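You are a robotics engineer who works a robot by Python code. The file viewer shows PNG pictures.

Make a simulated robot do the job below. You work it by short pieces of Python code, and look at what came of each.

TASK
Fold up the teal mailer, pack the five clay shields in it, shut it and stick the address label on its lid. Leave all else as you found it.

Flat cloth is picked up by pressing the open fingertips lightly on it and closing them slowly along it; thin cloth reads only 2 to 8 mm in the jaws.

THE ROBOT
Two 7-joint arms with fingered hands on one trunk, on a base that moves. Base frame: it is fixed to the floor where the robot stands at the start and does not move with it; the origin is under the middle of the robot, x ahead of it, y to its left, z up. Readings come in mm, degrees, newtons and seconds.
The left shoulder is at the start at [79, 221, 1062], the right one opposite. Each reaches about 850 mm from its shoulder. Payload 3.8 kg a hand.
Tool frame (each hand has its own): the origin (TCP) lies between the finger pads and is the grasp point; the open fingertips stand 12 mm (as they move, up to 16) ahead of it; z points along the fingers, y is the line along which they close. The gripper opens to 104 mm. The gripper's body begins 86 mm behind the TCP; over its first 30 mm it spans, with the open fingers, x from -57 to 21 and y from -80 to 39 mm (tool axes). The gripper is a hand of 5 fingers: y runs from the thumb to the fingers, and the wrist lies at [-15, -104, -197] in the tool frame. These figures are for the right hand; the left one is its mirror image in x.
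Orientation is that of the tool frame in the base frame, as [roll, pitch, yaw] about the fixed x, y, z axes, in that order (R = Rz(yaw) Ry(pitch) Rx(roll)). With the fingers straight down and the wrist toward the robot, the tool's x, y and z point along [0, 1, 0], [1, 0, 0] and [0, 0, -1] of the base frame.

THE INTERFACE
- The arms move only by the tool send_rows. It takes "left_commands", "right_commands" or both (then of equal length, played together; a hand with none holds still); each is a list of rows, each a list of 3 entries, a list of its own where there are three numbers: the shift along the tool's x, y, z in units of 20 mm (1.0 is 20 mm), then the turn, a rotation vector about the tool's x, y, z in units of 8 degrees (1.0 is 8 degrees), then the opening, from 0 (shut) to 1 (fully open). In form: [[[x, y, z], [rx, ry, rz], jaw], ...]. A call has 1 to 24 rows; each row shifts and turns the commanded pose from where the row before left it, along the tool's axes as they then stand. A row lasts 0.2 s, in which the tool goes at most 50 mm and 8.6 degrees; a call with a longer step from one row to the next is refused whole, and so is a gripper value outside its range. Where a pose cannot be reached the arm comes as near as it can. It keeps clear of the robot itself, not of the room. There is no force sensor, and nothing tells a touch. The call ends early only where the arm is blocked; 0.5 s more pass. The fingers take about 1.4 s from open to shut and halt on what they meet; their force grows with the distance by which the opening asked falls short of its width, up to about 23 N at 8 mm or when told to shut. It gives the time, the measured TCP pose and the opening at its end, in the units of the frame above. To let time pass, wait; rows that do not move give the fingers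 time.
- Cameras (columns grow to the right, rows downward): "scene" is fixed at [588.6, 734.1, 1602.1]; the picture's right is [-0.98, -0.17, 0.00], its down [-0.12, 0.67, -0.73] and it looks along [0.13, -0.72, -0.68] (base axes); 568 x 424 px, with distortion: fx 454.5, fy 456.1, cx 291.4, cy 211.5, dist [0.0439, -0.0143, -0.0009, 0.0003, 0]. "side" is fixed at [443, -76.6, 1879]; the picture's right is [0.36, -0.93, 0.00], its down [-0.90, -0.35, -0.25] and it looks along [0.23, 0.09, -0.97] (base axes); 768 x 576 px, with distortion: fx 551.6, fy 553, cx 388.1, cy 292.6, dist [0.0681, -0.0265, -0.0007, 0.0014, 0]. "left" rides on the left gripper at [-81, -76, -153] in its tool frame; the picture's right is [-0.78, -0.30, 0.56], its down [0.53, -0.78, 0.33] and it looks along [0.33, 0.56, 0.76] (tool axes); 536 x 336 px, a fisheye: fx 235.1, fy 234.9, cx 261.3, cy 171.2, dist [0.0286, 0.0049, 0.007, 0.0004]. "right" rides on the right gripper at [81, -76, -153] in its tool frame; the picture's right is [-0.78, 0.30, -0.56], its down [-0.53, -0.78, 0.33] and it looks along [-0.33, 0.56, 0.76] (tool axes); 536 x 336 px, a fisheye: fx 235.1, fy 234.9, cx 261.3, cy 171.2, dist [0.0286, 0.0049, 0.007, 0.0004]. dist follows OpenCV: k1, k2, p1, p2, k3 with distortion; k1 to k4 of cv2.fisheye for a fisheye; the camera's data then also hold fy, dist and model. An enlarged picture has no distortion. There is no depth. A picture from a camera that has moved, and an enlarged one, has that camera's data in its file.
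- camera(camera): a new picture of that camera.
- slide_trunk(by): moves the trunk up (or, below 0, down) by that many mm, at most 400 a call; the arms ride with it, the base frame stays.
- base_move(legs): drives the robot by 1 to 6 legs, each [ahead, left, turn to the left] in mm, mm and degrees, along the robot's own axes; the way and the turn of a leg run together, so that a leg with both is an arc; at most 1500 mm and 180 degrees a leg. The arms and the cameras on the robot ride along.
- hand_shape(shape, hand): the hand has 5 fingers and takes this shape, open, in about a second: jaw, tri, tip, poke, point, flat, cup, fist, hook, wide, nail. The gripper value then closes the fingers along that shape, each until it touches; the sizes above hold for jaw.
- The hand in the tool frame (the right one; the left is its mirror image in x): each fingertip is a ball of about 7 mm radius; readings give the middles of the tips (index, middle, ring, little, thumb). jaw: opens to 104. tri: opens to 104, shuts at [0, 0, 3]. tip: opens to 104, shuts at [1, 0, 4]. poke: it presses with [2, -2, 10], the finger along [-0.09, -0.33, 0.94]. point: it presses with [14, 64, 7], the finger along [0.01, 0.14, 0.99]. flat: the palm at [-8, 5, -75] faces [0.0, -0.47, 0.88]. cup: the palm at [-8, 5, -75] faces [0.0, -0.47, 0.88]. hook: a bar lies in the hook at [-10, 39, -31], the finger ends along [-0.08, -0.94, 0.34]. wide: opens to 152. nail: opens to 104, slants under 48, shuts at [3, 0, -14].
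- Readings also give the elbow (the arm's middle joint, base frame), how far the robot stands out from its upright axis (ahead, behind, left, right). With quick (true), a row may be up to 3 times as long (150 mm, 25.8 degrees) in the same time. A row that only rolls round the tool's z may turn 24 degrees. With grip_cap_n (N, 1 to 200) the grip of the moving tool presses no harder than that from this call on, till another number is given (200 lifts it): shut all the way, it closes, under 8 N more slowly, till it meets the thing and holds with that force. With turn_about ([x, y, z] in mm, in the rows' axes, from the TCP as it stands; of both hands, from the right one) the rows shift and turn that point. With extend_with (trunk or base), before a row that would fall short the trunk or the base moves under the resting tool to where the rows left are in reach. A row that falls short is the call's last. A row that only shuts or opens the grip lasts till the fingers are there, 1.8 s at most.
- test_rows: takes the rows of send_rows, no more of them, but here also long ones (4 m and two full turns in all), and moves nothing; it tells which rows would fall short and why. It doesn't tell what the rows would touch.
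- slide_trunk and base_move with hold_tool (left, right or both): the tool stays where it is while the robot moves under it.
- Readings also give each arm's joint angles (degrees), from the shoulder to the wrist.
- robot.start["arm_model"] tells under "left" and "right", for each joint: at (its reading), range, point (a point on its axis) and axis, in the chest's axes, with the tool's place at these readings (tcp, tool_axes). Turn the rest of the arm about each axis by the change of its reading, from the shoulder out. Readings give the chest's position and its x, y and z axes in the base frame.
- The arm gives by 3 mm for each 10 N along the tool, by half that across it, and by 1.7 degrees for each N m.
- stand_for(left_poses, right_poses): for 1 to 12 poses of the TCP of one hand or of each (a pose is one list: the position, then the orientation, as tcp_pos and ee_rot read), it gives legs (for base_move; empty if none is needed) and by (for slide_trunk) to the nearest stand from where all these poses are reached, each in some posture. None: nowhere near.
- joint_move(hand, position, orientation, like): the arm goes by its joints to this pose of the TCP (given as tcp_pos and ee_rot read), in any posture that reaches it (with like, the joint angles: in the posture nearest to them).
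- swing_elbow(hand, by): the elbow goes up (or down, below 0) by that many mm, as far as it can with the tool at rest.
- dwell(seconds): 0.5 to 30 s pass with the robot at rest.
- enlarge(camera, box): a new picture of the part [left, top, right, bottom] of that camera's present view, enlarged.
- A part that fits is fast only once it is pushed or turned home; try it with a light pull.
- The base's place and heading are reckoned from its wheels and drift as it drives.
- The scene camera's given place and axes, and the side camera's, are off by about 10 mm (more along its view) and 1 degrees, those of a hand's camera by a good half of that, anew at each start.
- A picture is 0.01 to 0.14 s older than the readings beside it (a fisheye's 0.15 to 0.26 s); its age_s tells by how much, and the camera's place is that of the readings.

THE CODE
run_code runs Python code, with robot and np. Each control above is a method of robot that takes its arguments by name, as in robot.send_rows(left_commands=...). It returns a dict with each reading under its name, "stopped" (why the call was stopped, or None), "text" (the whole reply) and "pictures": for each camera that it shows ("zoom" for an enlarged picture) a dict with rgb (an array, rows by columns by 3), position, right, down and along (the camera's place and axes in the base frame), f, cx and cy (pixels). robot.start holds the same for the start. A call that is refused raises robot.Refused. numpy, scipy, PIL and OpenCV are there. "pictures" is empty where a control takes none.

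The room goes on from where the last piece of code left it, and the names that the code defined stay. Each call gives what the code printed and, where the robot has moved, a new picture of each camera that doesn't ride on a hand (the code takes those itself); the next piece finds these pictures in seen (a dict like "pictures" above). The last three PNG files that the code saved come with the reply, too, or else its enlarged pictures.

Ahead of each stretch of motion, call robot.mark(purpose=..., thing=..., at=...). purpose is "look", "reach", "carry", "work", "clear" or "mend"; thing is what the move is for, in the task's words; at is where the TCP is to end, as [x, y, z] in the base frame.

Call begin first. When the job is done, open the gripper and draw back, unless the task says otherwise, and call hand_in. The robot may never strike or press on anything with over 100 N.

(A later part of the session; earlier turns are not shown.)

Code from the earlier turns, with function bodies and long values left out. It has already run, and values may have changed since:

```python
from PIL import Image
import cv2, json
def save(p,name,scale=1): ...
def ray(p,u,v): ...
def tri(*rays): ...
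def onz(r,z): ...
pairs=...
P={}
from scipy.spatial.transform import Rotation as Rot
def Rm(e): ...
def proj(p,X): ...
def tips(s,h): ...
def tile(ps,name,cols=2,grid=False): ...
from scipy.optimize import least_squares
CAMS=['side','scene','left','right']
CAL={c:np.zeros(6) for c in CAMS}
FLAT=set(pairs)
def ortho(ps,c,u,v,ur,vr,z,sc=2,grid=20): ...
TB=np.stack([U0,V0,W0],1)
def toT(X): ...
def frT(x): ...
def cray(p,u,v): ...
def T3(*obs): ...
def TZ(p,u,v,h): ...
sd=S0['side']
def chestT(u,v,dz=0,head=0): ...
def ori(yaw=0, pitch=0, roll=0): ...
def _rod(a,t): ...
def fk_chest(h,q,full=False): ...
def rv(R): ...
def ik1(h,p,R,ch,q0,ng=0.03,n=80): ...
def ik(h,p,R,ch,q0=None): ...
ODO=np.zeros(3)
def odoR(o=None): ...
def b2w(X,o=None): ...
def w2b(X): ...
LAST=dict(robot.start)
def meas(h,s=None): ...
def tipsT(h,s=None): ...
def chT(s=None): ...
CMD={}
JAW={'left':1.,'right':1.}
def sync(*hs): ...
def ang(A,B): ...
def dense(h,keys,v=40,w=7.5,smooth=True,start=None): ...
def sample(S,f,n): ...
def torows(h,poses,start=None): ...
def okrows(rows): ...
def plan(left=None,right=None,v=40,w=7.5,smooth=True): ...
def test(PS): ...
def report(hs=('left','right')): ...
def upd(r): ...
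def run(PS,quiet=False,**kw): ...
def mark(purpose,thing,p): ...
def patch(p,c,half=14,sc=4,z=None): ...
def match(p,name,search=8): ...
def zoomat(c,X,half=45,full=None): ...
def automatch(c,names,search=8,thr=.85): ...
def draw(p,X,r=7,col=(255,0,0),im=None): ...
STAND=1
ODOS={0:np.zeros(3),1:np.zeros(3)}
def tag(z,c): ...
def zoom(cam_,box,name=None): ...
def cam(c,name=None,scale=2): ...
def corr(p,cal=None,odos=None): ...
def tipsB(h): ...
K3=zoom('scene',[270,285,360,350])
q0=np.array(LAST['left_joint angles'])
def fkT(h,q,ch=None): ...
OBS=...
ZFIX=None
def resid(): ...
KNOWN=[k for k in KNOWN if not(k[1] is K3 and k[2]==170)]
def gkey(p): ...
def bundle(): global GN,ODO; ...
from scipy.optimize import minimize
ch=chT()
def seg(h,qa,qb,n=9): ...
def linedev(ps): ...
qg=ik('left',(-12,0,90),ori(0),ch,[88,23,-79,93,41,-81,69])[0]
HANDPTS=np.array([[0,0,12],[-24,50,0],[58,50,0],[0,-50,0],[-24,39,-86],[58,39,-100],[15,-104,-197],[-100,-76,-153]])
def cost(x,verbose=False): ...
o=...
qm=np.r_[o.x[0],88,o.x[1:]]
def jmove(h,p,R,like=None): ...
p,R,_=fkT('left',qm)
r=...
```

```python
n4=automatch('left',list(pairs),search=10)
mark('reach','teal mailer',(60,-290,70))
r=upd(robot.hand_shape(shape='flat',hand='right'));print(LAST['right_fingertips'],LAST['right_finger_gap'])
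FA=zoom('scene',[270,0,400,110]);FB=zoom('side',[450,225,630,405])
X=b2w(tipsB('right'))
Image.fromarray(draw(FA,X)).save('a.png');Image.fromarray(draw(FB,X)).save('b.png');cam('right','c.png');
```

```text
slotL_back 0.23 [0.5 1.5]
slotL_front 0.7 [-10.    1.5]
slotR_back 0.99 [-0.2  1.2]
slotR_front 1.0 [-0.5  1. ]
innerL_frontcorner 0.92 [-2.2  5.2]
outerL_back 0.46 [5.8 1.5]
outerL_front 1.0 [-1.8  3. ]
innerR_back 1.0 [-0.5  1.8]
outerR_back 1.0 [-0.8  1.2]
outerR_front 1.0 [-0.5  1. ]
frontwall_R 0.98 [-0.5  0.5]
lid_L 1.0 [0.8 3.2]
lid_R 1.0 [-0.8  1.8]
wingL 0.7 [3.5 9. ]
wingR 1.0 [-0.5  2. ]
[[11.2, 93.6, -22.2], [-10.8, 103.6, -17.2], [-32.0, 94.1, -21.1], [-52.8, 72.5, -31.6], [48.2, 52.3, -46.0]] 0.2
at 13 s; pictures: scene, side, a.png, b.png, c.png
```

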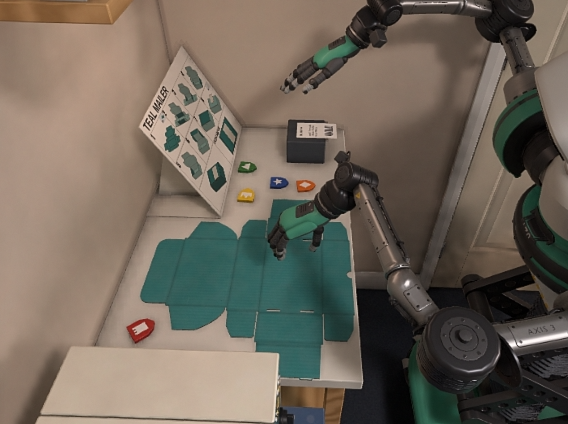

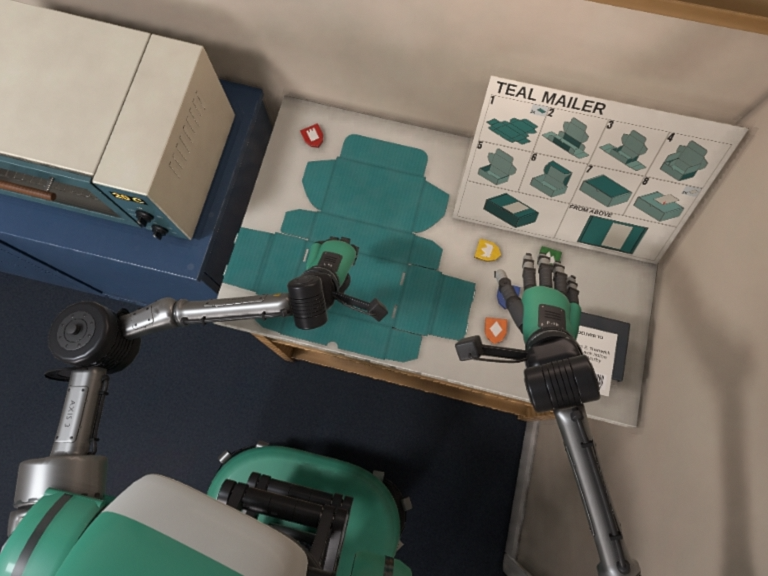

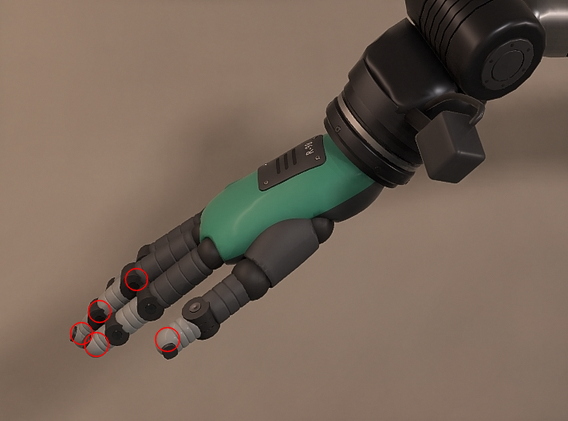

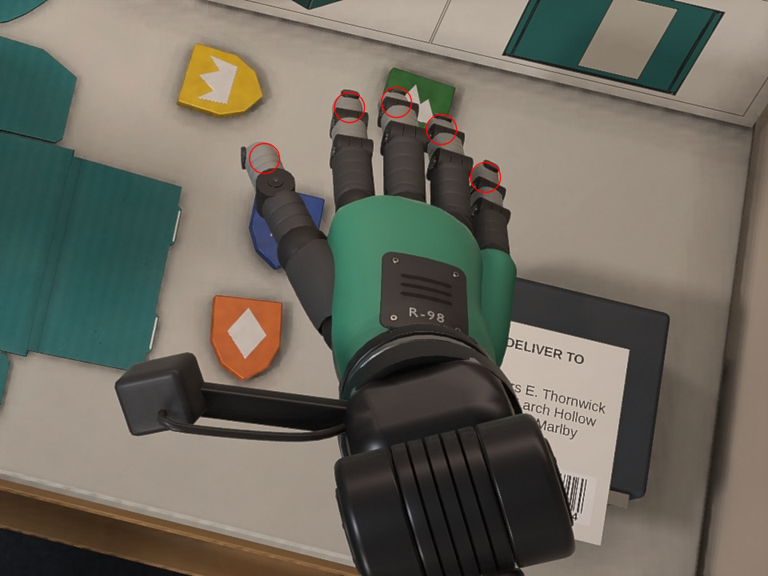

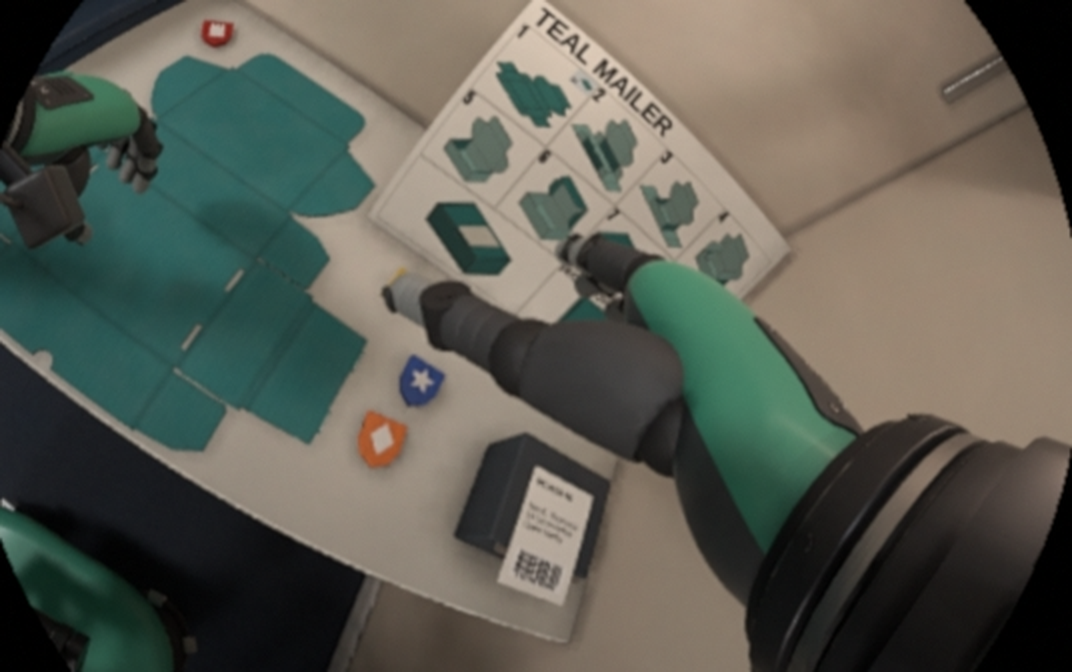

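```python
def hinge(o,ax,deg):
    R=_rod(np.array(ax,float),np.radians(deg));T=np.eye(4);T[:3,:3]=R;o=np.array(o,float);T[:3,3]=o-R@o;return T
BOX=dict(u=0.,v=0.,yaw=0.,tilt=0.,front=0,back=0,lid=0,tuck=0,wingL=0,wingR=0,efL=0,efR=0,ebL=0,ebR=0,outL=0,outR=0,spL=0,spR=0,inL=0,inR=0)
EDGE=-142.
def panels(B):
    T0=np.eye(4);T0[:3,:3]=_rod(np.array([0,0,1.]),np.radians(B['yaw']));T0[:3,3]=[B['u'],B['v'],1.]
    T0=hinge((EDGE+2,0,0),(0,-1,0),B['tilt'])@T0
    o={};rect=lambda a,b,c,d:[(a,c),(b,c),(b,d),(a,d)]
    o['base']=(T0,rect(-66.7,66.7,-108,108))
    Tf=T0@hinge((-66.7,0,0),(0,1,0),B['front']);o['front']=(Tf,rect(-133.2,-66.7,-106,106))
    Tb=T0@hinge((66.7,0,0),(0,-1,0),B['back']);o['back']=(Tb,rect(66.7,133.5,-106,106))
    Tl=Tb@hinge((133.5,0,0),(0,-1,0),B['lid']);o['lid']=(Tl,rect(133.5,263.5,-97.5,97.5))
    o['tuck']=(Tl@hinge((263.5,0,0),(0,-1,0),B['tuck']),[(263.5,-92.5),(305,-92.5),(319,-86),(324.5,-72),(324.5,72),(319,86),(305,92.5),(263.5,92.5)])
    for S,s in(('L',1),('R',-1)):
        m=lambda pts:[(a,s*b) for a,b in pts]
        ear=[(70,106),(131.5,106),(129.5,142),(115.5,168),(74,168),(70,164)]
        o['eb'+S]=(Tb@hinge((0,s*105.5,0),(s,0,0),B['eb'+S]),m(ear))
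        o['ef'+S]=(Tf@hinge((0,s*105.5,0),(s,0,0),B['ef'+S]),m([(-a,b) for a,b in ear]))
        o['wing'+S]=(Tl@hinge((0,s*97.5,0),(s,0,0),B['wing'+S]),m([(136.5,97.5),(257,97.5),(236.5,155),(192,155),(170,143),(153,130),(143,118),(138,107)]))
        To=T0@hinge((0,s*108,0),(s,0,0),B['out'+S]);o['out'+S]=(To,m(rect(-68,68,108,176.5)))
        Ts=To@hinge((0,s*176.5,0),(s,0,0),B['sp'+S]);o['sp'+S]=(Ts,m(rect(-64,64,176.5,182.5)))
        o['in'+S]=(Ts@hinge((0,s*182.5,0),(s,0,0),B['in'+S]),m([(-64,182.5),(64,182.5),(61,247.5),(-61,247.5)]))
    return o
def bpt(B,name,a,b,c=0): return (panels(B)[name][0]@np.array([a,b,c,1.]))[:3]
def pdist(T,poly,X):
    L=(X-T[:3,3])@T[:3,:3];A=np.array(poly,float);Bq=np.roll(A,-1,0);E=Bq-A
    D=L[:,None,:2]-A[None];t=np.clip((D*E).sum(2)/(E*E).sum(1),0,1)
    d2=((D-t[...,None]*E)**2).sum(2).min(1);cr=E[None,:,0]*D[...,1]-E[None,:,1]*D[...,0]
    ins=(cr>=0).all(1)|(cr<=0).all(1)
    return np.sqrt(np.where(ins,0,d2)+L[:,2]**2)-1
def chain(pts,step=5):
    out=[]
    for a,b in zip(pts[:-1],pts[1:]):
        a=np.array(a,float);b=np.array(b,float);n=max(2,int(np.linalg.norm(a[:3]-b[:3])/step));out+=[a+(b-a)*t for t in np.linspace(0,1,n)]
    return np.array(out)
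BODY={'palm':np.vstack([chain([(x,16,-90,13),(x*.6-6,-35,-122,20),(x*.4-9,-65,-148,26)],10) for x in(8,-10,-28,-44)]),
 'wrist':chain([(-15,-74,-157,42),(-15,-104,-197,50),(-15,-115,-212,52)],15),'cam':np.vstack([chain([(20,-100,-185,12),(85,-88,-168,12)],10),[[88,-86,-166,28]]])}
def handmodel(shape,tp=None):
    if shape=='flat':
        F={'index':[(12,20,-84,10),(11,62,-52,9.5),(11.2,93.6,-22.2,7.3)],'middle':[(-10,22,-88,10),(-10,68,-52,9.5),(-10.8,103.6,-17.2,7.3)],'ring':[(-30,18,-88,10),(-31,60,-54,9.5),(-32,94.1,-21.1,7.3)],'little':[(-47,8,-88,10),(-50,44,-58,9),(-52.8,72.5,-31.6,7.3)],'thumb':[(15,-42,-105,16),(32,-2,-78,14),(42,32,-57,10),(48.2,52.3,-46,8)]}
    else:
        F={}
        for n,mcp,tip,L in zip(('index','middle','ring','little'),((12,20,-84),(-10,22,-88),(-30,18,-88),(-47,8,-88)),tp[:4],((56,44),(60,50),(56,46),(44,38))):
            a=np.array(mcp,float);b=np.array(tip,float);d=np.linalg.norm(b-a);e=(b-a)/d;x=(L[0]**2-L[1]**2+d*d)/(2*d);hh=np.sqrt(max(L[0]**2-x*x,0))
            nrm=np.cross(e,[1,0,0]);nrm/=np.linalg.norm(nrm);F[n]=[(*a,10),(*(a+e*min(x,d)+nrm*hh),10),(*b,7.3)]
        t=np.array(tp[4],float);g=np.clip((t[1]+60)/52,0,1)
        F['thumb']=[(5,-45,-100,16),(3,-52+8*g,-52,13),(t[0],t[1]-(-2+16*g),t[2]-17+4*g,10),(*t,8)]
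    o={k:chain(v) for k,v in F.items()};o.update(BODY);return o
def place(h,M,p,R):
    mx=np.array([-1,1,1]) if h=='left' else 1
    return {k:np.c_[p+(v[:,:3]*mx)@R.T,v[:,3]] for k,v in M.items()}
def curmodel(h):
    tp=np.array(LAST[h+'_fingertips'])*(np.array([-1,1,1]) if h=='left' else 1)
    return handmodel(LAST[h+'_shape'],tp)
def envdist(S):
    X=S[:,:3];r=S[:,3]
    def boxd(lo,hi): return np.linalg.norm(np.maximum(np.maximum(np.array(lo)-X,X-np.array(hi)),0),axis=1)+np.minimum(np.maximum(np.array(lo)-X,X-np.array(hi)).max(1),0)-r
    o={'table':boxd((EDGE,-600,-26),(380,247,0)),'apron':boxd((-110,-580,-200),(380,230,-26)),'oven':boxd((-40,329,-20),(300,900,228)),'cab':boxd((-65,298,-800),(380,900,-18)),'disp':boxd((-85,-531,0),(34,-412,76)),'wallR':X[:,1]+598-r,'wallB':378-X[:,0]-r,'shields':boxd((-52,-400,0),(180,-278,12)),'yellow':boxd((110,-287,0),(160,-231,12))}
    Tc=hinge((189,0,0),(0,-1,0),60.9);o['card']=pdist(Tc,[(189,-595),(494,-595),(494,-171),(189,-171)],X)-r
    return o
def clear(HS,B,env=True):
    out={};PN=panels(B)
    for k,S in HS.items():
        for n,(T,poly) in PN.items(): out[k,n]=(pdist(T,poly,S[:,:3])-S[:,3]).min()
        if env:
            for n,d in envdist(S).items(): out[k,n]=d.min()
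    return out
def near(HS,B,thr=8): return {a+'/'+b:round(float(d),1) for (a,b),d in sorted(clear(HS,B).items(),key=lambda x:x[1]) if d<thr}
def hh(A,Bh):
    a=np.vstack(list(A.values()));b=np.vstack(list(Bh.values()))
    return (np.linalg.norm(a[:,None,:3]-b[None,:,:3],axis=2)-a[:,None,3]-b[None,:,3]).min()
def overlay(p,B=None,hands=(),im=None,col=(255,255,0)):
    im=np.ascontiguousarray(p['rgb'].copy()) if im is None else im;q=corr(p)
    if B:
        for n,(T,poly) in panels(B).items():
            X=np.array([(T@np.array([a,b,.9,1]))[:3] for a,b in poly]);X=np.vstack([np.linspace(a,b,6) for a,b in zip(X,np.roll(X,-1,0))]);W=frT(X)
            if ((W-q['position'])@q['along']).min()>10: cv2.polylines(im,[np.round(np.clip(proj(q,W),-9e3,9e3)*8).astype(np.int32)],False,col,1,cv2.LINE_AA,3)
    for HS in hands:
        for S in HS.values():
            for s_ in S[::2]: draw(p,frT(s_[:3]),s_[3],(255,0,0),im)
    return im
HR=place('right',handmodel('flat'),*meas('right'));HL=place('left',curmodel('left'),*meas('left'))
FC=zoom('scene',[250,150,400,270])
Image.fromarray(overlay(FA,None,[HR])).save('a.png');Image.fromarray(overlay(FB,BOX,[HR])).save('b.png');Image.fromarray(overlay(FC,BOX,[HL])).save('c.png')
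```

```text
at 13 s; pictures: a.png, b.png, c.png
```

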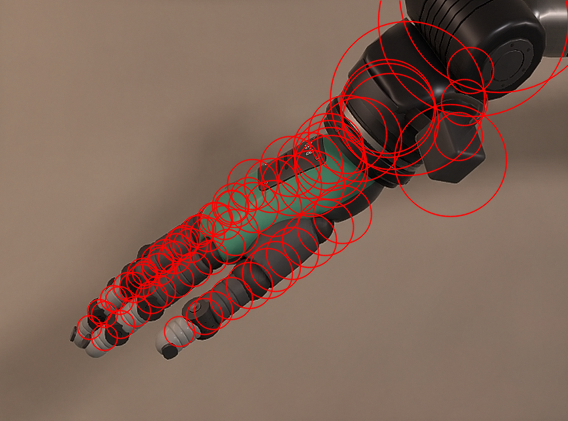

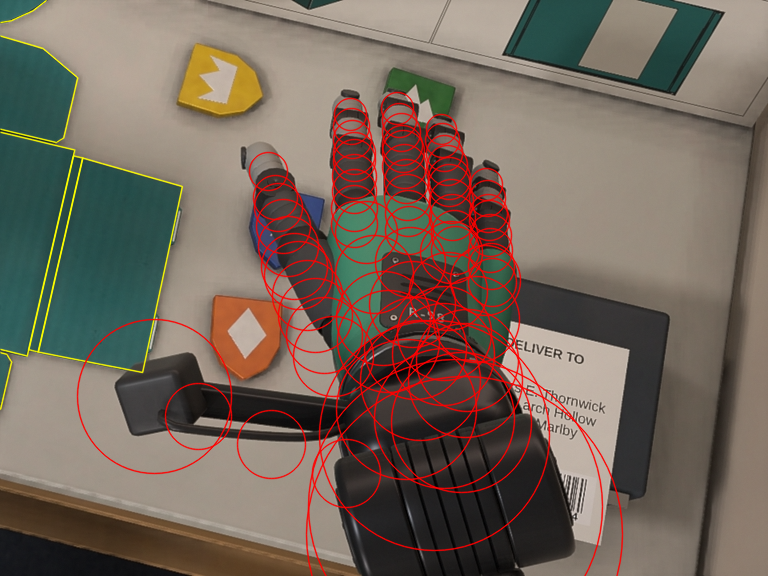

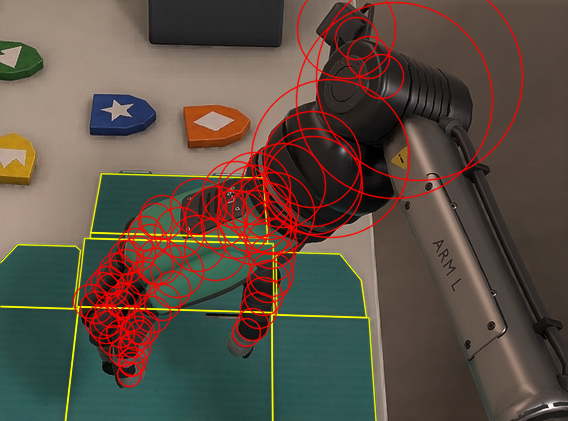

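```python
BODY['wrist']=chain([(-15,-74,-157,35),(-15,-104,-197,44),(-15,-115,-212,48)],15);BODY['cam']=np.vstack([chain([(20,-95,-180,12),(85,-86,-166,12)],10),[[88,-84,-163,25]]])
MF=handmodel('flat');ITIP=np.array([11.2,93.6,-22.2]);MTIP=np.array([-10.8,103.6,-17.2])
ch=chT()
def shoulder(h): return ch[0]+ch[1]@np.array([39.7,221.1 if h=='left' else -221.1,0])
def lidpose(B,x):
    R=ori(*x[3:6]);tip=bpt(B,'lid',x[0],x[1],-x[2]);return tip-R@ITIP,R
def lidcost(x,B,xp,verbose=False):
    p,R=lidpose(B,x);HS=place('right',MF,p,R);PN=panels(B);c=0
    S=np.vstack([HS['index'],HS['middle'],HS['ring']])
    d=np.minimum(pdist(*PN['lid'],S[:,:3]),pdist(*PN['wingR'],S[:,:3]))-S[:,3]
    T=PN['lid'][0];Lc=(S[:,:3]-T[:3,3])@T[:3,:3]
    wts=np.exp(-(d-d.min())/1.0);wts/=wts.sum();cp=wts@Lc
    c+=3*d.min()**2+2*max(0,cp[2]+5)**2
    s=cp[0]-66.7;ratio=max(0,-cp[1]-97.5)/s
    c+=300*ratio**2+300*(max(0,s-67)/s)**2*0.6
    for k in('thumb','palm','wrist','cam','little'):
        for n in('lid','wingR','ebR','back','tuck','outR','inR'): c+=.5*max(0,7-(pdist(*PN[n],HS[k][:,:3])-HS[k][:,3]).min())**2
    for n in('ebR','outR','inR'): c+=.5*max(0,7-(pdist(*PN[n],S[:,:3])-S[:,3]).min())**2
    A=np.vstack(list(HS.values()));E=envdist(A)
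    c+=.5*max(0,4-E['table'].min())**2+sum(.5*max(0,12-E[n].min())**2 for n in('card','yellow','shields'))
    c+=.5*max(0,x[1]*-1-135)**2
    wr=p+R@np.array([-15,-104,-197]);dd=np.linalg.norm(wr-shoulder('right'));c+=.05*max(0,dd-595)**2
    c+=.01*((x[3:]-xp[3:])**2).sum()+.004*((x[:2]-xp[:2])**2).sum()
    if verbose: return c,cp,dd,near(HS,B,6)
    return c
xp=np.array([190,-125,15,65,10,0.]);LP={};qq=[79,43,-58,67,90,-84,-50]
for th in(15,30,45,60,75,90,105,120):
    B=dict(BOX,u=-122,back=th)
    o=minimize(lidcost,xp,args=(B,xp),method='Powell',options={'xtol':.2,'ftol':1e-3});xp=o.x;LP[th]=xp
    p,R=lidpose(B,xp);qq,e,pts,mg=ik('right',p,R,ch,qq)
    print(th,xp,lidcost(xp,B,xp,True),np.round(qq),np.round(e,1),np.round(pts[3]))
```

```text
15 [ 187.8 -110.4   16.4   66.6   11.1   -1.6] (np.float64(320.0764411128934), array([ 195.9, -138. ,   -0. ]), np.float64(544.3630753084911), {'index/wingR': -8.2, 'middle/wingR': -8.2, 'ring/wingR': -6.9}) [ 62.  40. -37.  69.  93. -69. -61.] [0. 0.] [-330. -372.  127.]
30 [ 140.1 -106.8   12.7   82.2   25.2   13.7] (np.float64(45.94277412557677), array([ 142.3, -124.8,   -7.4]), np.float64(592.9659881545603), {'wrist/disp': -7.4, 'index/wingR': -0.4, 'little/table': 3.8, 'index/ebR': 4.2, 'middle/wingR': 4.4}) [ 64.  31. -32.  47. 107. -90. -76.] [0. 0.] [-304. -335.  121.]
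45 [ 138.7 -103.3   10.9   85.9   32.7   16.2] (np.float64(32.991822227859686), array([ 140.6, -119.5,   -8.7]), np.float64(596.9912976721048), {'wrist/disp': -18.8, 'index/wingR': 0.0, 'index/back': 3.5, 'index/ebR': 3.9, 'index/lid': 4.0}) [ 63.  29. -28.  44. 110. -94. -77.] [0. 0.] [-304. -327.  114.]
60 [138.8 -90.4   9.4  91.4  36.2  20.7] (np.float64(19.09259885491924), array([ 141.8, -112.4,   -9.6]), np.float64(601.2006306095607), {'wrist/disp': -5.9, 'index/wingR': -0.0, 'index/lid': 0.9, 'index/back': 2.5, 'index/ebR': 4.5}) [ 65.  27. -30.  41. 113. -99. -75.] [0. 0.] [-296. -317.  118.]
75 [135.8 -76.    8.3  95.4  31.6  22.1] (np.float64(0.858319009033761), array([138.3, -86.9,  -9.7]), np.float64(595.6784862015706), {'index/lid': 0.0, 'index/back': 0.3, 'index/wingR': 1.7}) [  68.   29.  -38.   45.  116. -100.  -72.] [0. 0.] [-291. -323.  130.]
90 [133.5 -75.5   8.3  96.9  30.6  22.3] (np.float64(0.014107012843929938), array([134.3, -79.3,  -9.1]), np.float64(584.4164058289745), {'index/back': 0.0, 'index/lid': 0.0, 'index/wingR': 3.5}) [  66.   32.  -40.   51.  118. -100.  -70.] [0. 0.] [-301. -336.  127.]
105 [134.3 -81.3   8.3  98.8  31.   18.9] (np.float64(0.12012003466554959), array([134.6, -83.4,  -8.9]), np.float64(573.8230986181395), {'index/lid': 0.0, 'index/back': 0.1, 'index/wingR': 3.5}) [ 64.  35. -40.  57. 120. -99. -73.] [0. 0.] [-313. -349.  122.]
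120 [131.9 -86.7   8.2 107.6  33.   12.7] (np.float64(0.4282930882617586), array([131.9, -87.6,  -8.6]), np.float64(590.4208183218636), {'index/back': -0.1, 'index/lid': 0.1, 'index/wingR': 4.0}) [  69.   32.  -45.   48.  122. -104.  -86.] [0. 0.] [-296. -333.  133.]
at 13 s; pictures: none, as the robot has not moved
```

```python
Rs=ori(68,12,0);ps=np.array([45,-200,75.])-Rs@ITIP
qs,e,pts,mg=ik('right',ps,Rs,ch,[62,40,-37,69,93,-69,-61]);print(ps,qs,e)
qr=np.array(LAST['right_joint angles'])
S_=seg('right',qr,qs,11);print(linedev(np.array([s[0] for s in S_])))
for p,R,pts in S_:
    HS=place('right',MF,p,R);E=envdist(np.vstack(list(HS.values())))
    print(np.round(p),np.round(pts[3]),np.round(pts[5]),{k:int(v.min()) for k,v in E.items() if v.min()<70})
```

```text
[  22.8 -284.8   33.8] [ 65.9  48.8 -33.8  65.3 101.7 -80.4 -66.2] (np.float64(2.0691316789454157e-13), np.float64(0.0))
(np.float64(177.89131038475853), np.float64(0.0))
[ -70. -296.  277.] [-467. -446.  411.] [-174. -311.  475.] {}
[ -73. -356.  275.] [-484. -464.  381.] [-180. -376.  471.] {}
[ -78. -405.  260.] [-494. -477.  348.] [-185. -435.  454.] {}
[ -81. -440.  233.] [-497. -486.  313.] [-187. -483.  425.] {'wallR': 64}
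[ -80. -460.  198.] [-492. -489.  278.] [-183. -518.  388.] {'wallR': 28}
[ -73. -464.  160.] [-479. -487.  245.] [-171. -538.  347.] {'wallR': 6}
[ -60. -451.  122.] [-460. -480.  215.] [-150. -543.  305.] {'disp': 62, 'wallR': 0}
[ -42. -425.   89.] [-435. -468.  190.] [-122. -533.  267.] {'disp': 37, 'wallR': 8}
[ -21. -386.   62.] [-406. -451.  172.] [ -88. -509.  237.] {'disp': 34, 'wallR': 31}
[   2. -339.   43.] [-375. -430.  162.] [ -52. -471.  215.] {'disp': 52, 'wallR': 67, 'shields': 60, 'yellow': 66}
[  23. -285.   34.] [-342. -405.  158.] [ -17. -423.  205.] {'table': 64, 'disp': 64, 'shields': 68, 'yellow': 61}
at 13 s; pictures: none, as the robot has not moved
```

```python
MFs={k:v[::4] for k,v in MF.items()};MFs['wrist']=MF['wrist']
HL=place('left',curmodel('left'),*meas('left'));HLs={k:v[::3] for k,v in HL.items()}
def cost(x):
    qm=np.r_[x[0],87,x[1:]];c=0
    for qa,qb in((qr,qm),(qm,qs)):
        S_=seg('right',qa,qb,7);ps_=np.array([s[0] for s in S_]);dv,sk=linedev(ps_)
        c+=np.linalg.norm(np.diff(ps_,axis=0),axis=1).sum()+2*sum(ang(a[1],b[1]) for a,b in zip(S_[:-1],S_[1:]))+5*max(0,dv-140)+10*max(0,sk-20)
        for p,R,_ in S_:
            HS=place('right',MFs,p,R);E=envdist(np.vstack(list(HS.values())))
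            c+=10*sum(max(0,55-v.min()) for v in E.values())
    return c
o=minimize(cost,[20,5,120,105,-60,0],method='L-BFGS-B',bounds=[(-50,120),(-130,130),(20,136),(-150,150),(-105,105),(-160,160)],options={'eps':.3});qm=np.r_[o.x[0],87,o.x[1:]];print(qm,o.fun)
for qa,qb in((qr,qm),(qm,qs)):
    S_=seg('right',qa,qb,6);print(linedev(np.array([s[0] for s in S_])))
    for p,R,pts in S_:
        HS=place('right',MF,p,R);E=envdist(np.vstack(list(HS.values())))
        print(np.round(p),np.round(pts[3]),np.round(pts[5]),{k:int(v.min()) for k,v in E.items() if v.min()<70},int(hh(HS,HL)))
print('wall',TZ(sd,511,530,-800),TZ(sd,524,425,-800),TZ(sd,534,425,-720))
```

```text
[ 36.1  87.  -28.9 102.  140.7 -28.  -55.2] 474.48574746803945
(np.float64(34.09939439969691), np.float64(0.0))
[ -70. -296.  277.] [-467. -446.  411.] [-174. -311.  475.] {} 156
[ -70. -319.  245.] [-483. -464.  382.] [-173. -369.  437.] {} 162
[ -64. -331.  211.] [-494. -477.  350.] [-173. -413.  388.] {} 166
[ -53. -332.  176.] [-497. -485.  315.] [-171. -441.  332.] {} 168
[ -37. -324.  139.] [-494. -489.  281.] [-167. -449.  271.] {} 169
[ -19. -306.  101.] [-484. -488.  248.] [-160. -439.  211.] {} 169
(np.float64(18.760184172261987), np.float64(0.0))
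[ -19. -306.  101.] [-484. -488.  248.] [-160. -439.  211.] {} 169
[  -7. -313.   92.] [-464. -481.  217.] [-136. -453.  209.] {} 179
[   4. -315.   77.] [-438. -469.  192.] [-110. -459.  205.] {} 189
[  14. -311.   61.] [-408. -452.  173.] [ -80. -456.  202.] {'disp': 64} 197
[  20. -300.   45.] [-376. -431.  162.] [ -49. -444.  202.] {'disp': 61} 198
[  23. -285.   34.] [-342. -405.  158.] [ -17. -423.  205.] {'table': 64, 'disp': 64, 'shields': 68, 'yellow': 61} 179
wall [-449.3 -596.2 -800. ] [-126.4 -581.9 -800. ] [-125.  -593.3 -720. ]
at 13 s; pictures: none, as the robot has not moved
```

```python
qm[1]=85;p,R,_=fkT('right',qm)
mark('reach','teal mailer',ps)
jmove('right',p,R,qm)
if LAST['right_joint angles'][1]<90: jmove('right',ps,Rs,qs)
def run(PS,quiet=False,check=True,**kw):
    n=len(next(iter(PS.values())));k=int(np.ceil(n/24));cuts=np.round(np.linspace(0,n,k+1)).astype(int)
    for a,b in zip(cuts[:-1],cuts[1:]):
        rows={h+'_commands':torows(h,PS[h][a:b]) for h in PS}
        if check:
            t=robot.test_rows(**rows)['text']
            if 'every row is in reach' not in t: print('NOT RUN:',t);raise RuntimeError('reach')
        r=upd(robot.send_rows(**rows,**kw))
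        for h in PS: CMD[h]=PS[h][b-1][:2];JAW[h]=PS[h][b-1][2]
        extra=[l for l in r['text'].split('\n') if not any(l.startswith(k_) for k_ in('t:','left_','right_','trunk','robot x','stands','chest'))]
        if extra: print('NOTE:',extra)
        if r.get('stopped') or any('reach' in l for l in extra): report();raise RuntimeError('short')
    if not quiet: report(tuple(PS))
    return r
mark('reach','teal mailer',(-15,-6,10))
run(plan(left=[((-15,-6,30),ori(0),.45),((-15,-6,15),ori(0),.45,8)]))
n5=automatch('left',['slotR_back','slotR_front','outerR_back','innerR_back','lid_R','lid_L','outerR_front','frontwall_R'],search=8)
n6=automatch('right',['slotR_back','slotR_front','outerR_back','innerR_back','lid_R','lid_L','outerR_front','frontwall_R','wingR','wingL','slotL_back','innerR_front'],search=8)
cam('left','a.png');cam('right','b.png');
```

```text
right tcp [ -17.  -294.9   97.1] err [ 0.3 -0.8 -0.2] rot err [0.1 0.1 0.2] gap 0.2 q [ 32.  84. -24. 102. 139. -29. -54.] elbow [-478. -488.  232.]
   tips [[35.3, -252.1, 166.2], [56.3, -262.7, 168.5], [62.4, -285.9, 166.3], [54.1, -317.6, 157.4], [-18.6, -256.0, 171.9]]
right tcp [  21.8 -284.8   33.3] err [-1.   0.  -0.5] rot err [ 0.1 -0.2  0.2] gap 0.2 q [ 66.  50. -35.  66. 103. -80. -66.] elbow [-347. -407.  158.]
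   tips [[44.2, -199.7, 73.3], [67.7, -196.8, 74.2], [85.2, -212.9, 77.9], [95.2, -245.3, 81.0], [1.0, -227.3, 91.4]]
NOTE: ["left joints allow a turn about the tool's z of: [130.0, -90.0]"]
left tcp [-15.2  -5.6  15.8] err [-0.2  0.4  0.8] rot err [0.1 0.  0.2] gap 47.7 q [ 91.  19. -83.  94.  42. -82.  75.] elbow [-240.  316.  202.]
   tips [[15.0, -11.4, 12.2], [15.0, 5.5, 13.1], [15.3, 21.9, 15.3], [17.9, 36.0, 27.3], [-46.5, -6.3, 12.7]]
slotR_back 0.99 [-0.5 -0.5]
outerR_back 1.0 [-0.5 -0.5]
innerR_back 1.0 [-0.2 -0.8]
lid_R 1.0 [-0.8  0. ]
lid_L 1.0 [-0.8  0.2]
outerR_front 1.0 [-0.8 -0.8]
frontwall_R 0.98 [-1.2 -0.5]
slotR_back 0.99 [ 1.2 -1.2]
slotR_front 0.99 [ 0.2 -1.8]
outerR_back 0.97 [ 1.5 -2. ]
innerR_back 0.99 [ 1.5 -3. ]
lid_R 0.52 [-8. -4.]
lid_L 0.99 [4.5 3.2]
outerR_front 0.97 [-0.5 -2.5]
frontwall_R 0.97 [-0.8 -3.5]
wingR 0.11 [-2. -8.]
wingL 0.99 [4.5 5.5]
slotL_back 0.16 [6.5 6.8]
innerR_front 0.99 [ 0.  -3.2]
at 18 s; pictures: scene, side, a.png, b.png
```

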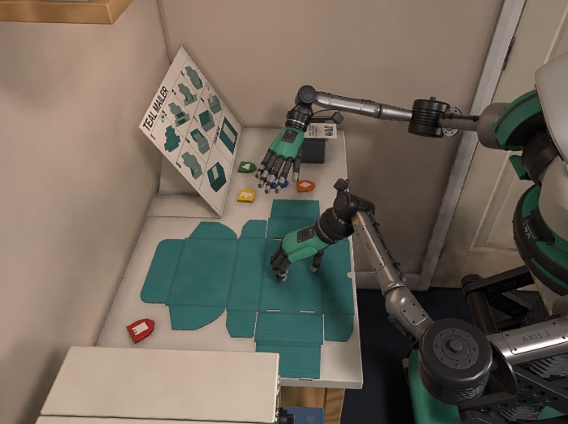

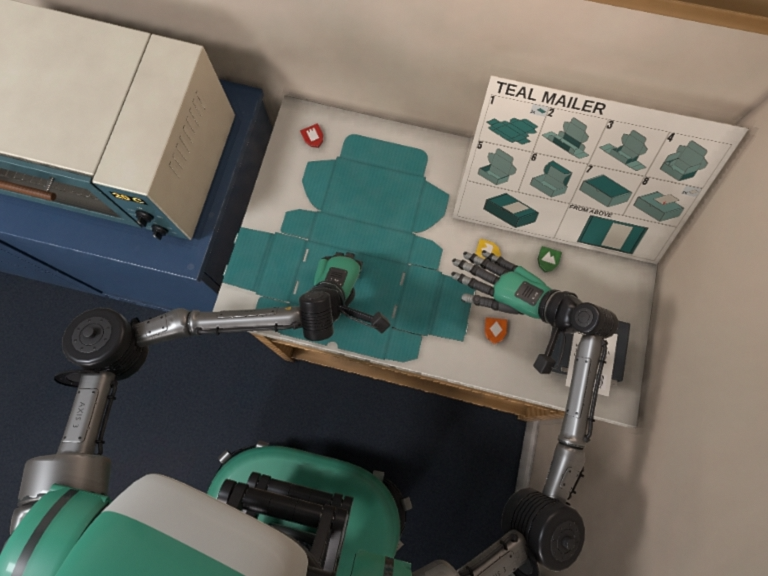

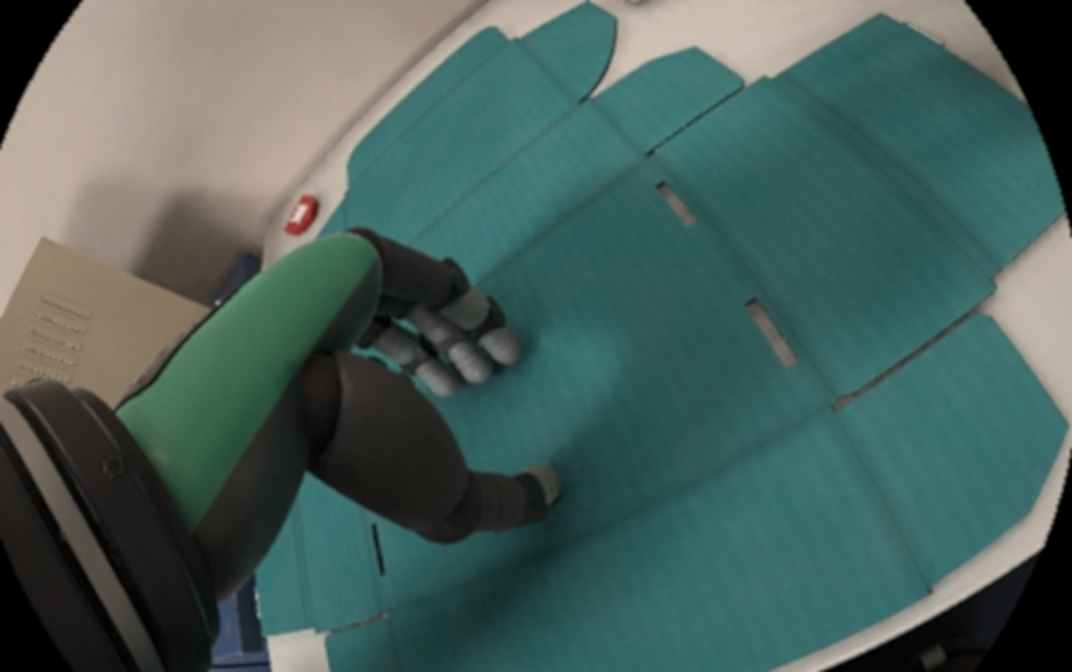

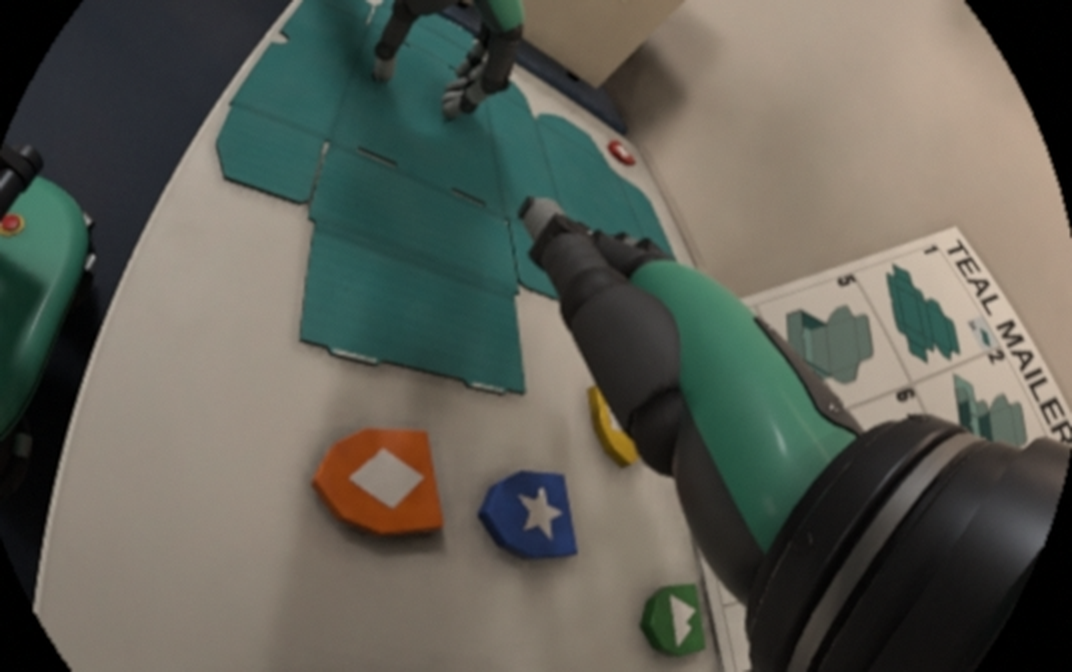

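```python
OBS+=[o for o in n4 if o[0]!='innerL_frontcorner']+n5+n6
oldb={h:(w2b(frT(CMD[h][0])),odoR().T@TB@CMD[h][1]) for h in CMD}
s=bundle()
for h in CMD: CMD[h]=(toT(b2w(oldb[h][0])),TB.T@odoR()@oldb[h][1])
print({k:np.round(toT(P[k]),1).tolist() for k in P})
mark('work','teal mailer',(-15,-6,9))
p=CMD['left'][0].copy();p[2]=9.0
run(plan(left=[(p,None,None,3)]))
print(LAST['left_fingertips'],LAST['left_finger_gap'])
```

```text
z 801.864779584009 cost 30.910672561753053 odo {0: [0.0, 0.0, 0.0], 1: [-1.57, -1.3, -0.03]}
side [3.41, 0.41, 1.12, 0.23, 0.75, 0.19]
scene [-1.26, 2.29, -1.21, 0.18, 0.22, 0.31]
left [4.98, 7.41, 3.52, -0.42, -0.42, 0.04]
right [3.09, 2.16, -7.68, 0.01, 0.18, -0.04]
left [ 416  384 1144] [0.99, 0.21, -0.05, -0.25, 0.07, -0.15]
left [ 472   96 1072] [-2.52, 0.59, -0.29, -0.09, -0.16, 0.15]
left [ 560  200 1072] [0.28, 0.33, -3.47, 0.29, -0.06, 0.02]
left [ 608   64 1032] [0.1, -0.49, 2.84, -0.2, -0.13, 0.02]
left [624  -8 968] [0.22, -0.37, 0.39, 0.04, -0.03, 0.01]
left [ 624    0 1040] [0.25, -0.23, 0.05, 0.14, 0.26, -0.04]
right [ 448 -240 1232] [-0.19, 0.05, -0.32, 0.01, 0.14, 0.0]
right [ 584 -136 1232] [1.21, 2.11, -1.62, -0.04, 0.05, -0.08]
right [ 656 -272  968] [-0.48, -1.16, 1.66, 0.02, -0.11, 0.07]
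{'slotL_back': [35.0, 101.8, 2.0], 'slotL_front': [-35.1, 101.5, 2.0], 'slotR_back': [35.2, -102.2, 1.9], 'slotR_front': [-35.1, -101.9, 2.0], 'innerL_frontcorner': [-61.1, 246.4, 2.0], 'outerL_back': [67.8, 176.6, 1.9], 'outerL_front': [-68.2, 176.1, 1.7], 'innerR_back': [60.7, -248.1, 2.0], 'innerR_front': [-60.7, -247.7, 1.9], 'outerR_back': [67.9, -176.5, 1.8], 'outerR_front': [-68.3, -176.6, 1.9], 'frontwall_L': [-133.3, 105.8, 1.8], 'frontwall_R': [-133.3, -106.3, 1.5], 'lid_L': [263.5, 97.5, 1.8], 'lid_R': [263.9, -97.7, 1.7], 'wingL': [236.6, 154.7, 1.8], 'wingR': [236.6, -155.5, 1.8]}
NOTE: ["left joints allow a turn about the tool's z of: [130.0, -90.0]"]
left tcp [-13.   -5.7  14.4] err [ 1.5 -0.4  5.4] rot err [-0.1 -0.3  0.2] gap 47.7 q [ 90.  19. -83.  94.  42. -82.  75.] elbow [-240.  316.  202.]
   tips [[17.3, -11.5, 11.0], [17.2, 5.4, 11.8], [17.6, 21.8, 14.0], [20.1, 35.9, 25.9], [-44.2, -6.5, 11.1]]
[[-5.9, 30.2, 3.6], [11.0, 30.2, 2.7], [27.4, 30.6, 0.5], [41.5, 33.2, -11.4], [-0.7, -31.3, 3.1]] 47.7
at 19 s; pictures: scene, side
```

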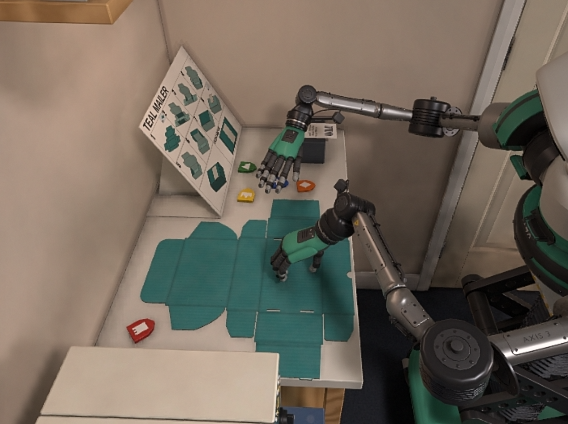

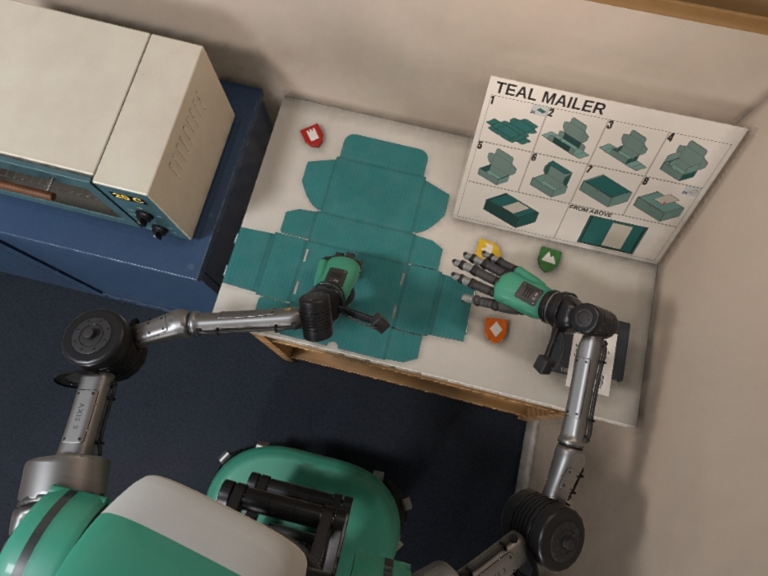

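```python
def run(PS,quiet=False,check=True,**kw):
    n=len(next(iter(PS.values())));k=int(np.ceil(n/24));cuts=np.round(np.linspace(0,n,k+1)).astype(int)
    for a,b in zip(cuts[:-1],cuts[1:]):
        rows={h+'_commands':torows(h,PS[h][a:b]) for h in PS}
        if check:
            t=robot.test_rows(**rows)['text']
            if 'every row is in reach' not in t: print('NOT RUN:',t);raise RuntimeError('reach')
        r=upd(robot.send_rows(**rows,**kw))
        for h in PS: CMD[h]=PS[h][b-1][:2];JAW[h]=PS[h][b-1][2]
        extra=[l for l in r['text'].split('\n') if 'allow a turn' not in l and not any(l.startswith(k_) for k_ in('t:','left_','right_','trunk','robot x','stands','chest'))]
        if extra: print('NOTE:',extra)
        if r.get('stopped') or any('reach' in l for l in extra): report();raise RuntimeError('short')
    if not quiet: report(tuple(PS))
    return r
mark('work','teal mailer',(-136.5,-5.3,11))
run(plan(left=[((-50,-5.3,10.5),ori(0),None,12)]))
z=zoom('side',[200,110,500,380]);Image.fromarray(overlay(z,dict(BOX,u=-35.5))).save('a.png')
```

```text
left tcp [-46.9  -6.   14.5] err [ 3.1 -0.7  4. ] rot err [-0.2 -0.1  0.2] gap 45.6 q [ 89.  21. -83. 101.  41. -86.  79.] elbow [-244.  324.  197.]
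   tips [[-18.0, -11.7, 10.4], [-16.7, 5.2, 11.8], [-16.4, 21.6, 14.0], [-13.8, 35.7, 25.8], [-76.0, -6.0, 11.6]]
at 20 s; pictures: scene, side, a.png
```

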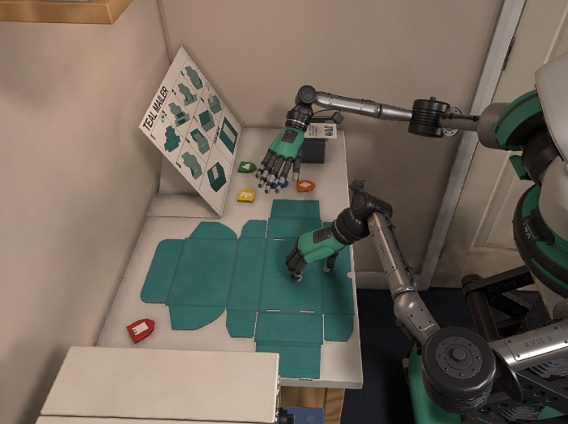

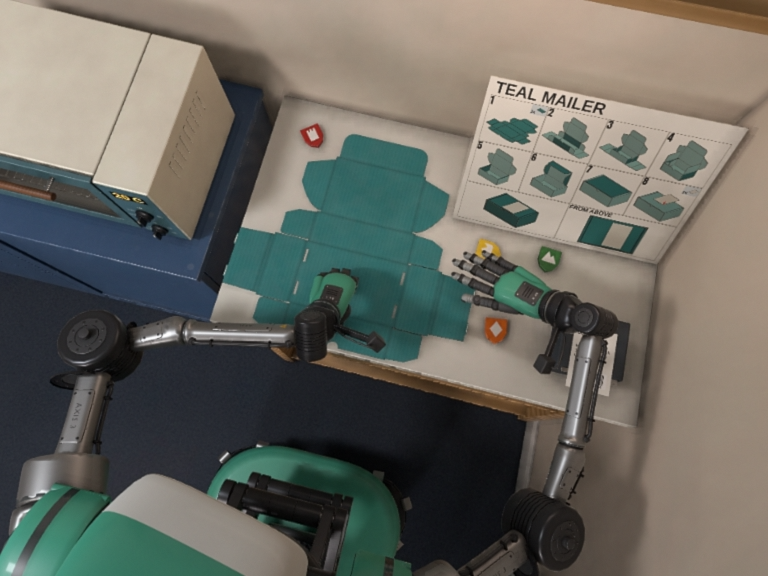

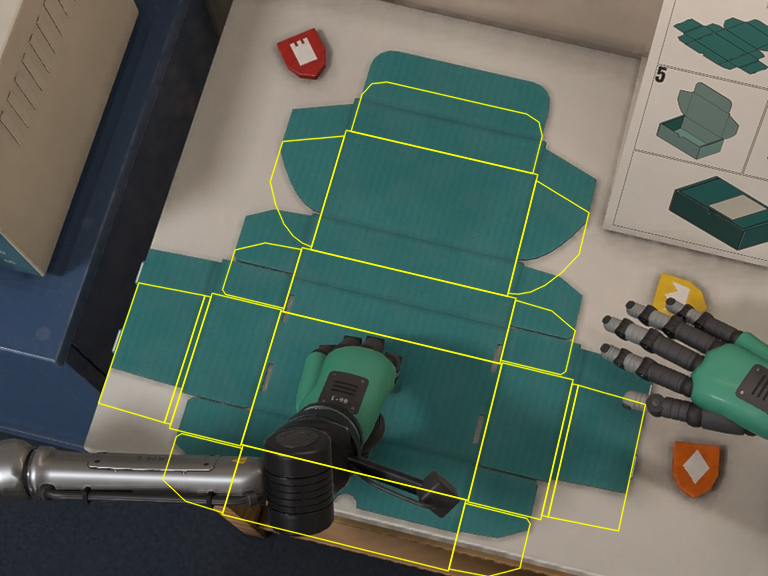

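```python
for nm,box in(('Z1',[215,205,365,345]),('Z2',[345,225,495,375]),('Z3',[280,115,460,265])):
    z=zoom('side',box);ref=globals()[nm]
    f=lambda im:cv2.GaussianBlur(((im[...,1].astype(np.float32)-im[...,0])/(im.sum(2)+30.)).astype(np.float32),(0,0),1)
    for n,p,u,v in OBS:
        if p is ref and 20<u<748 and 20<v<556:
            t=f(ref['rgb'])[v-20:v+21,u-20:u+21];s_=f(z['rgb'])[max(v-30,0):v+31,max(u-30,0):u+31]
            r=cv2.matchTemplate(s_,t,cv2.TM_CCOEFF_NORMED);i,j=np.unravel_index(r.argmax(),r.shape)
            if r.max()>.9: print(n,j-10,i-10,end='; ')
A=zoomat('right',frT((-40,0,5)),40);B_=zoomat('right',frT((0,-245,0)),55);C_=zoomat('right',frT((-100,-160,0)),35);D_=zoomat('left',frT((-50,-5,5)),65)
tile([A,B_,C_,D_],'a.png')
print(LAST['left_fingertips'])
```

```text
slotL_back 0 0; slotL_front 0 0; innerL_frontcorner 0 0; outerL_back 0 0; outerL_front 0 0; slotR_back 0 0; slotR_front 0 -1; innerR_front 0 0; outerR_back 0 0; outerR_front 0 0; frontwall_R 0 0; lid_L 0 0; lid_R 0 0; wingL 0 0; wingR 0 0; [[-5.8, 28.8, 4.2], [11.0, 30.2, 2.7], [27.4, 30.6, 0.5], [41.5, 33.2, -11.4], [0.1, -29.1, 2.8]]
at 20 s; pictures: a.png
```

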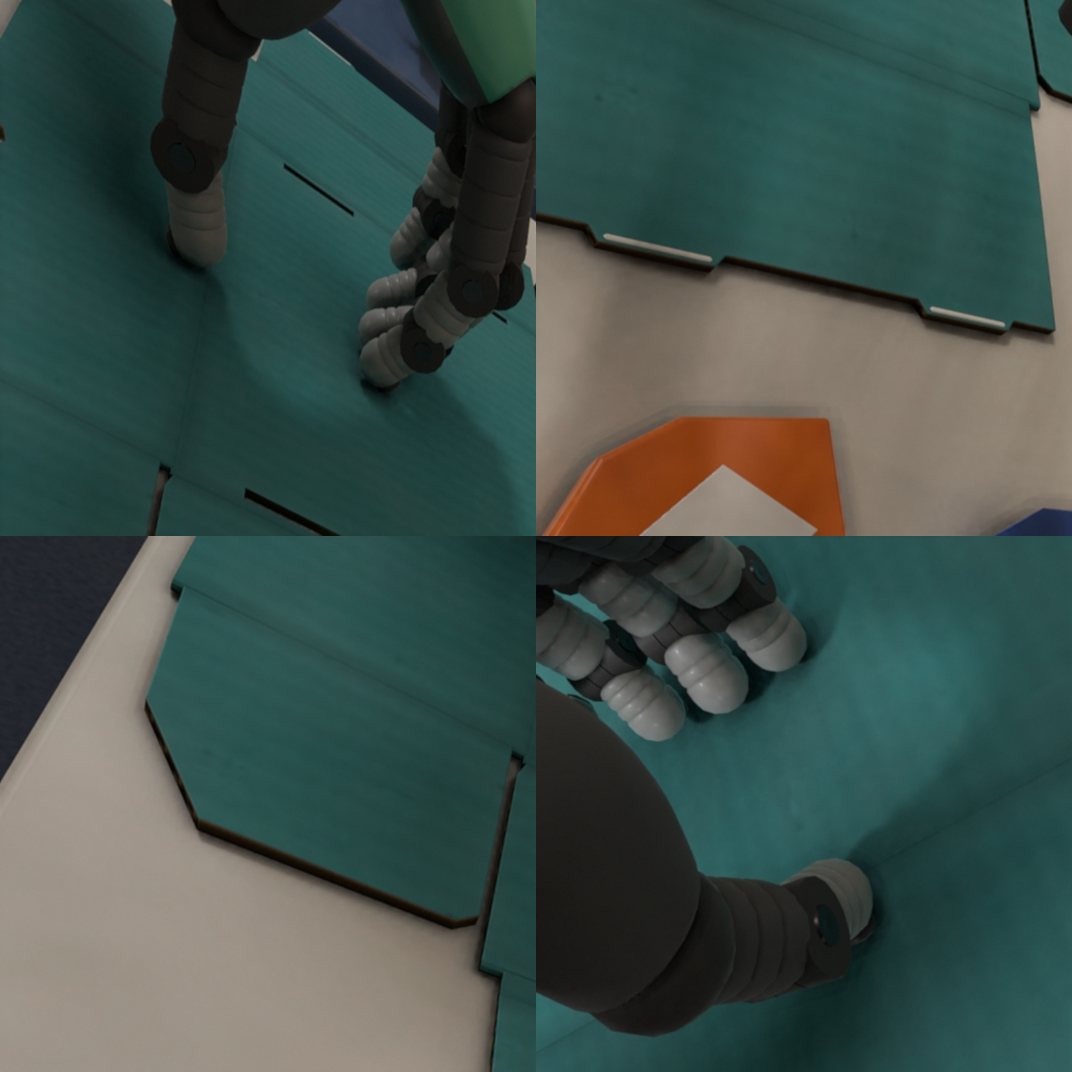

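```python
T_=tipsT('left')
A=zoomat('right',frT(T_[0]),12);B_=zoomat('right',frT(T_[4]),12);C_=zoomat('scene',frT(T_[2]),22);D_=zoomat('scene',frT(T_[4]),22)
tile([draw(A,frT(T_)),draw(B_,frT(T_)),draw(C_,frT(T_)),draw(D_,frT(T_))],'a.png')
print(toT(corr(A)['position']))
```

```text
[ -93.6 -359.9  173.1]
at 20 s; pictures: a.png
```

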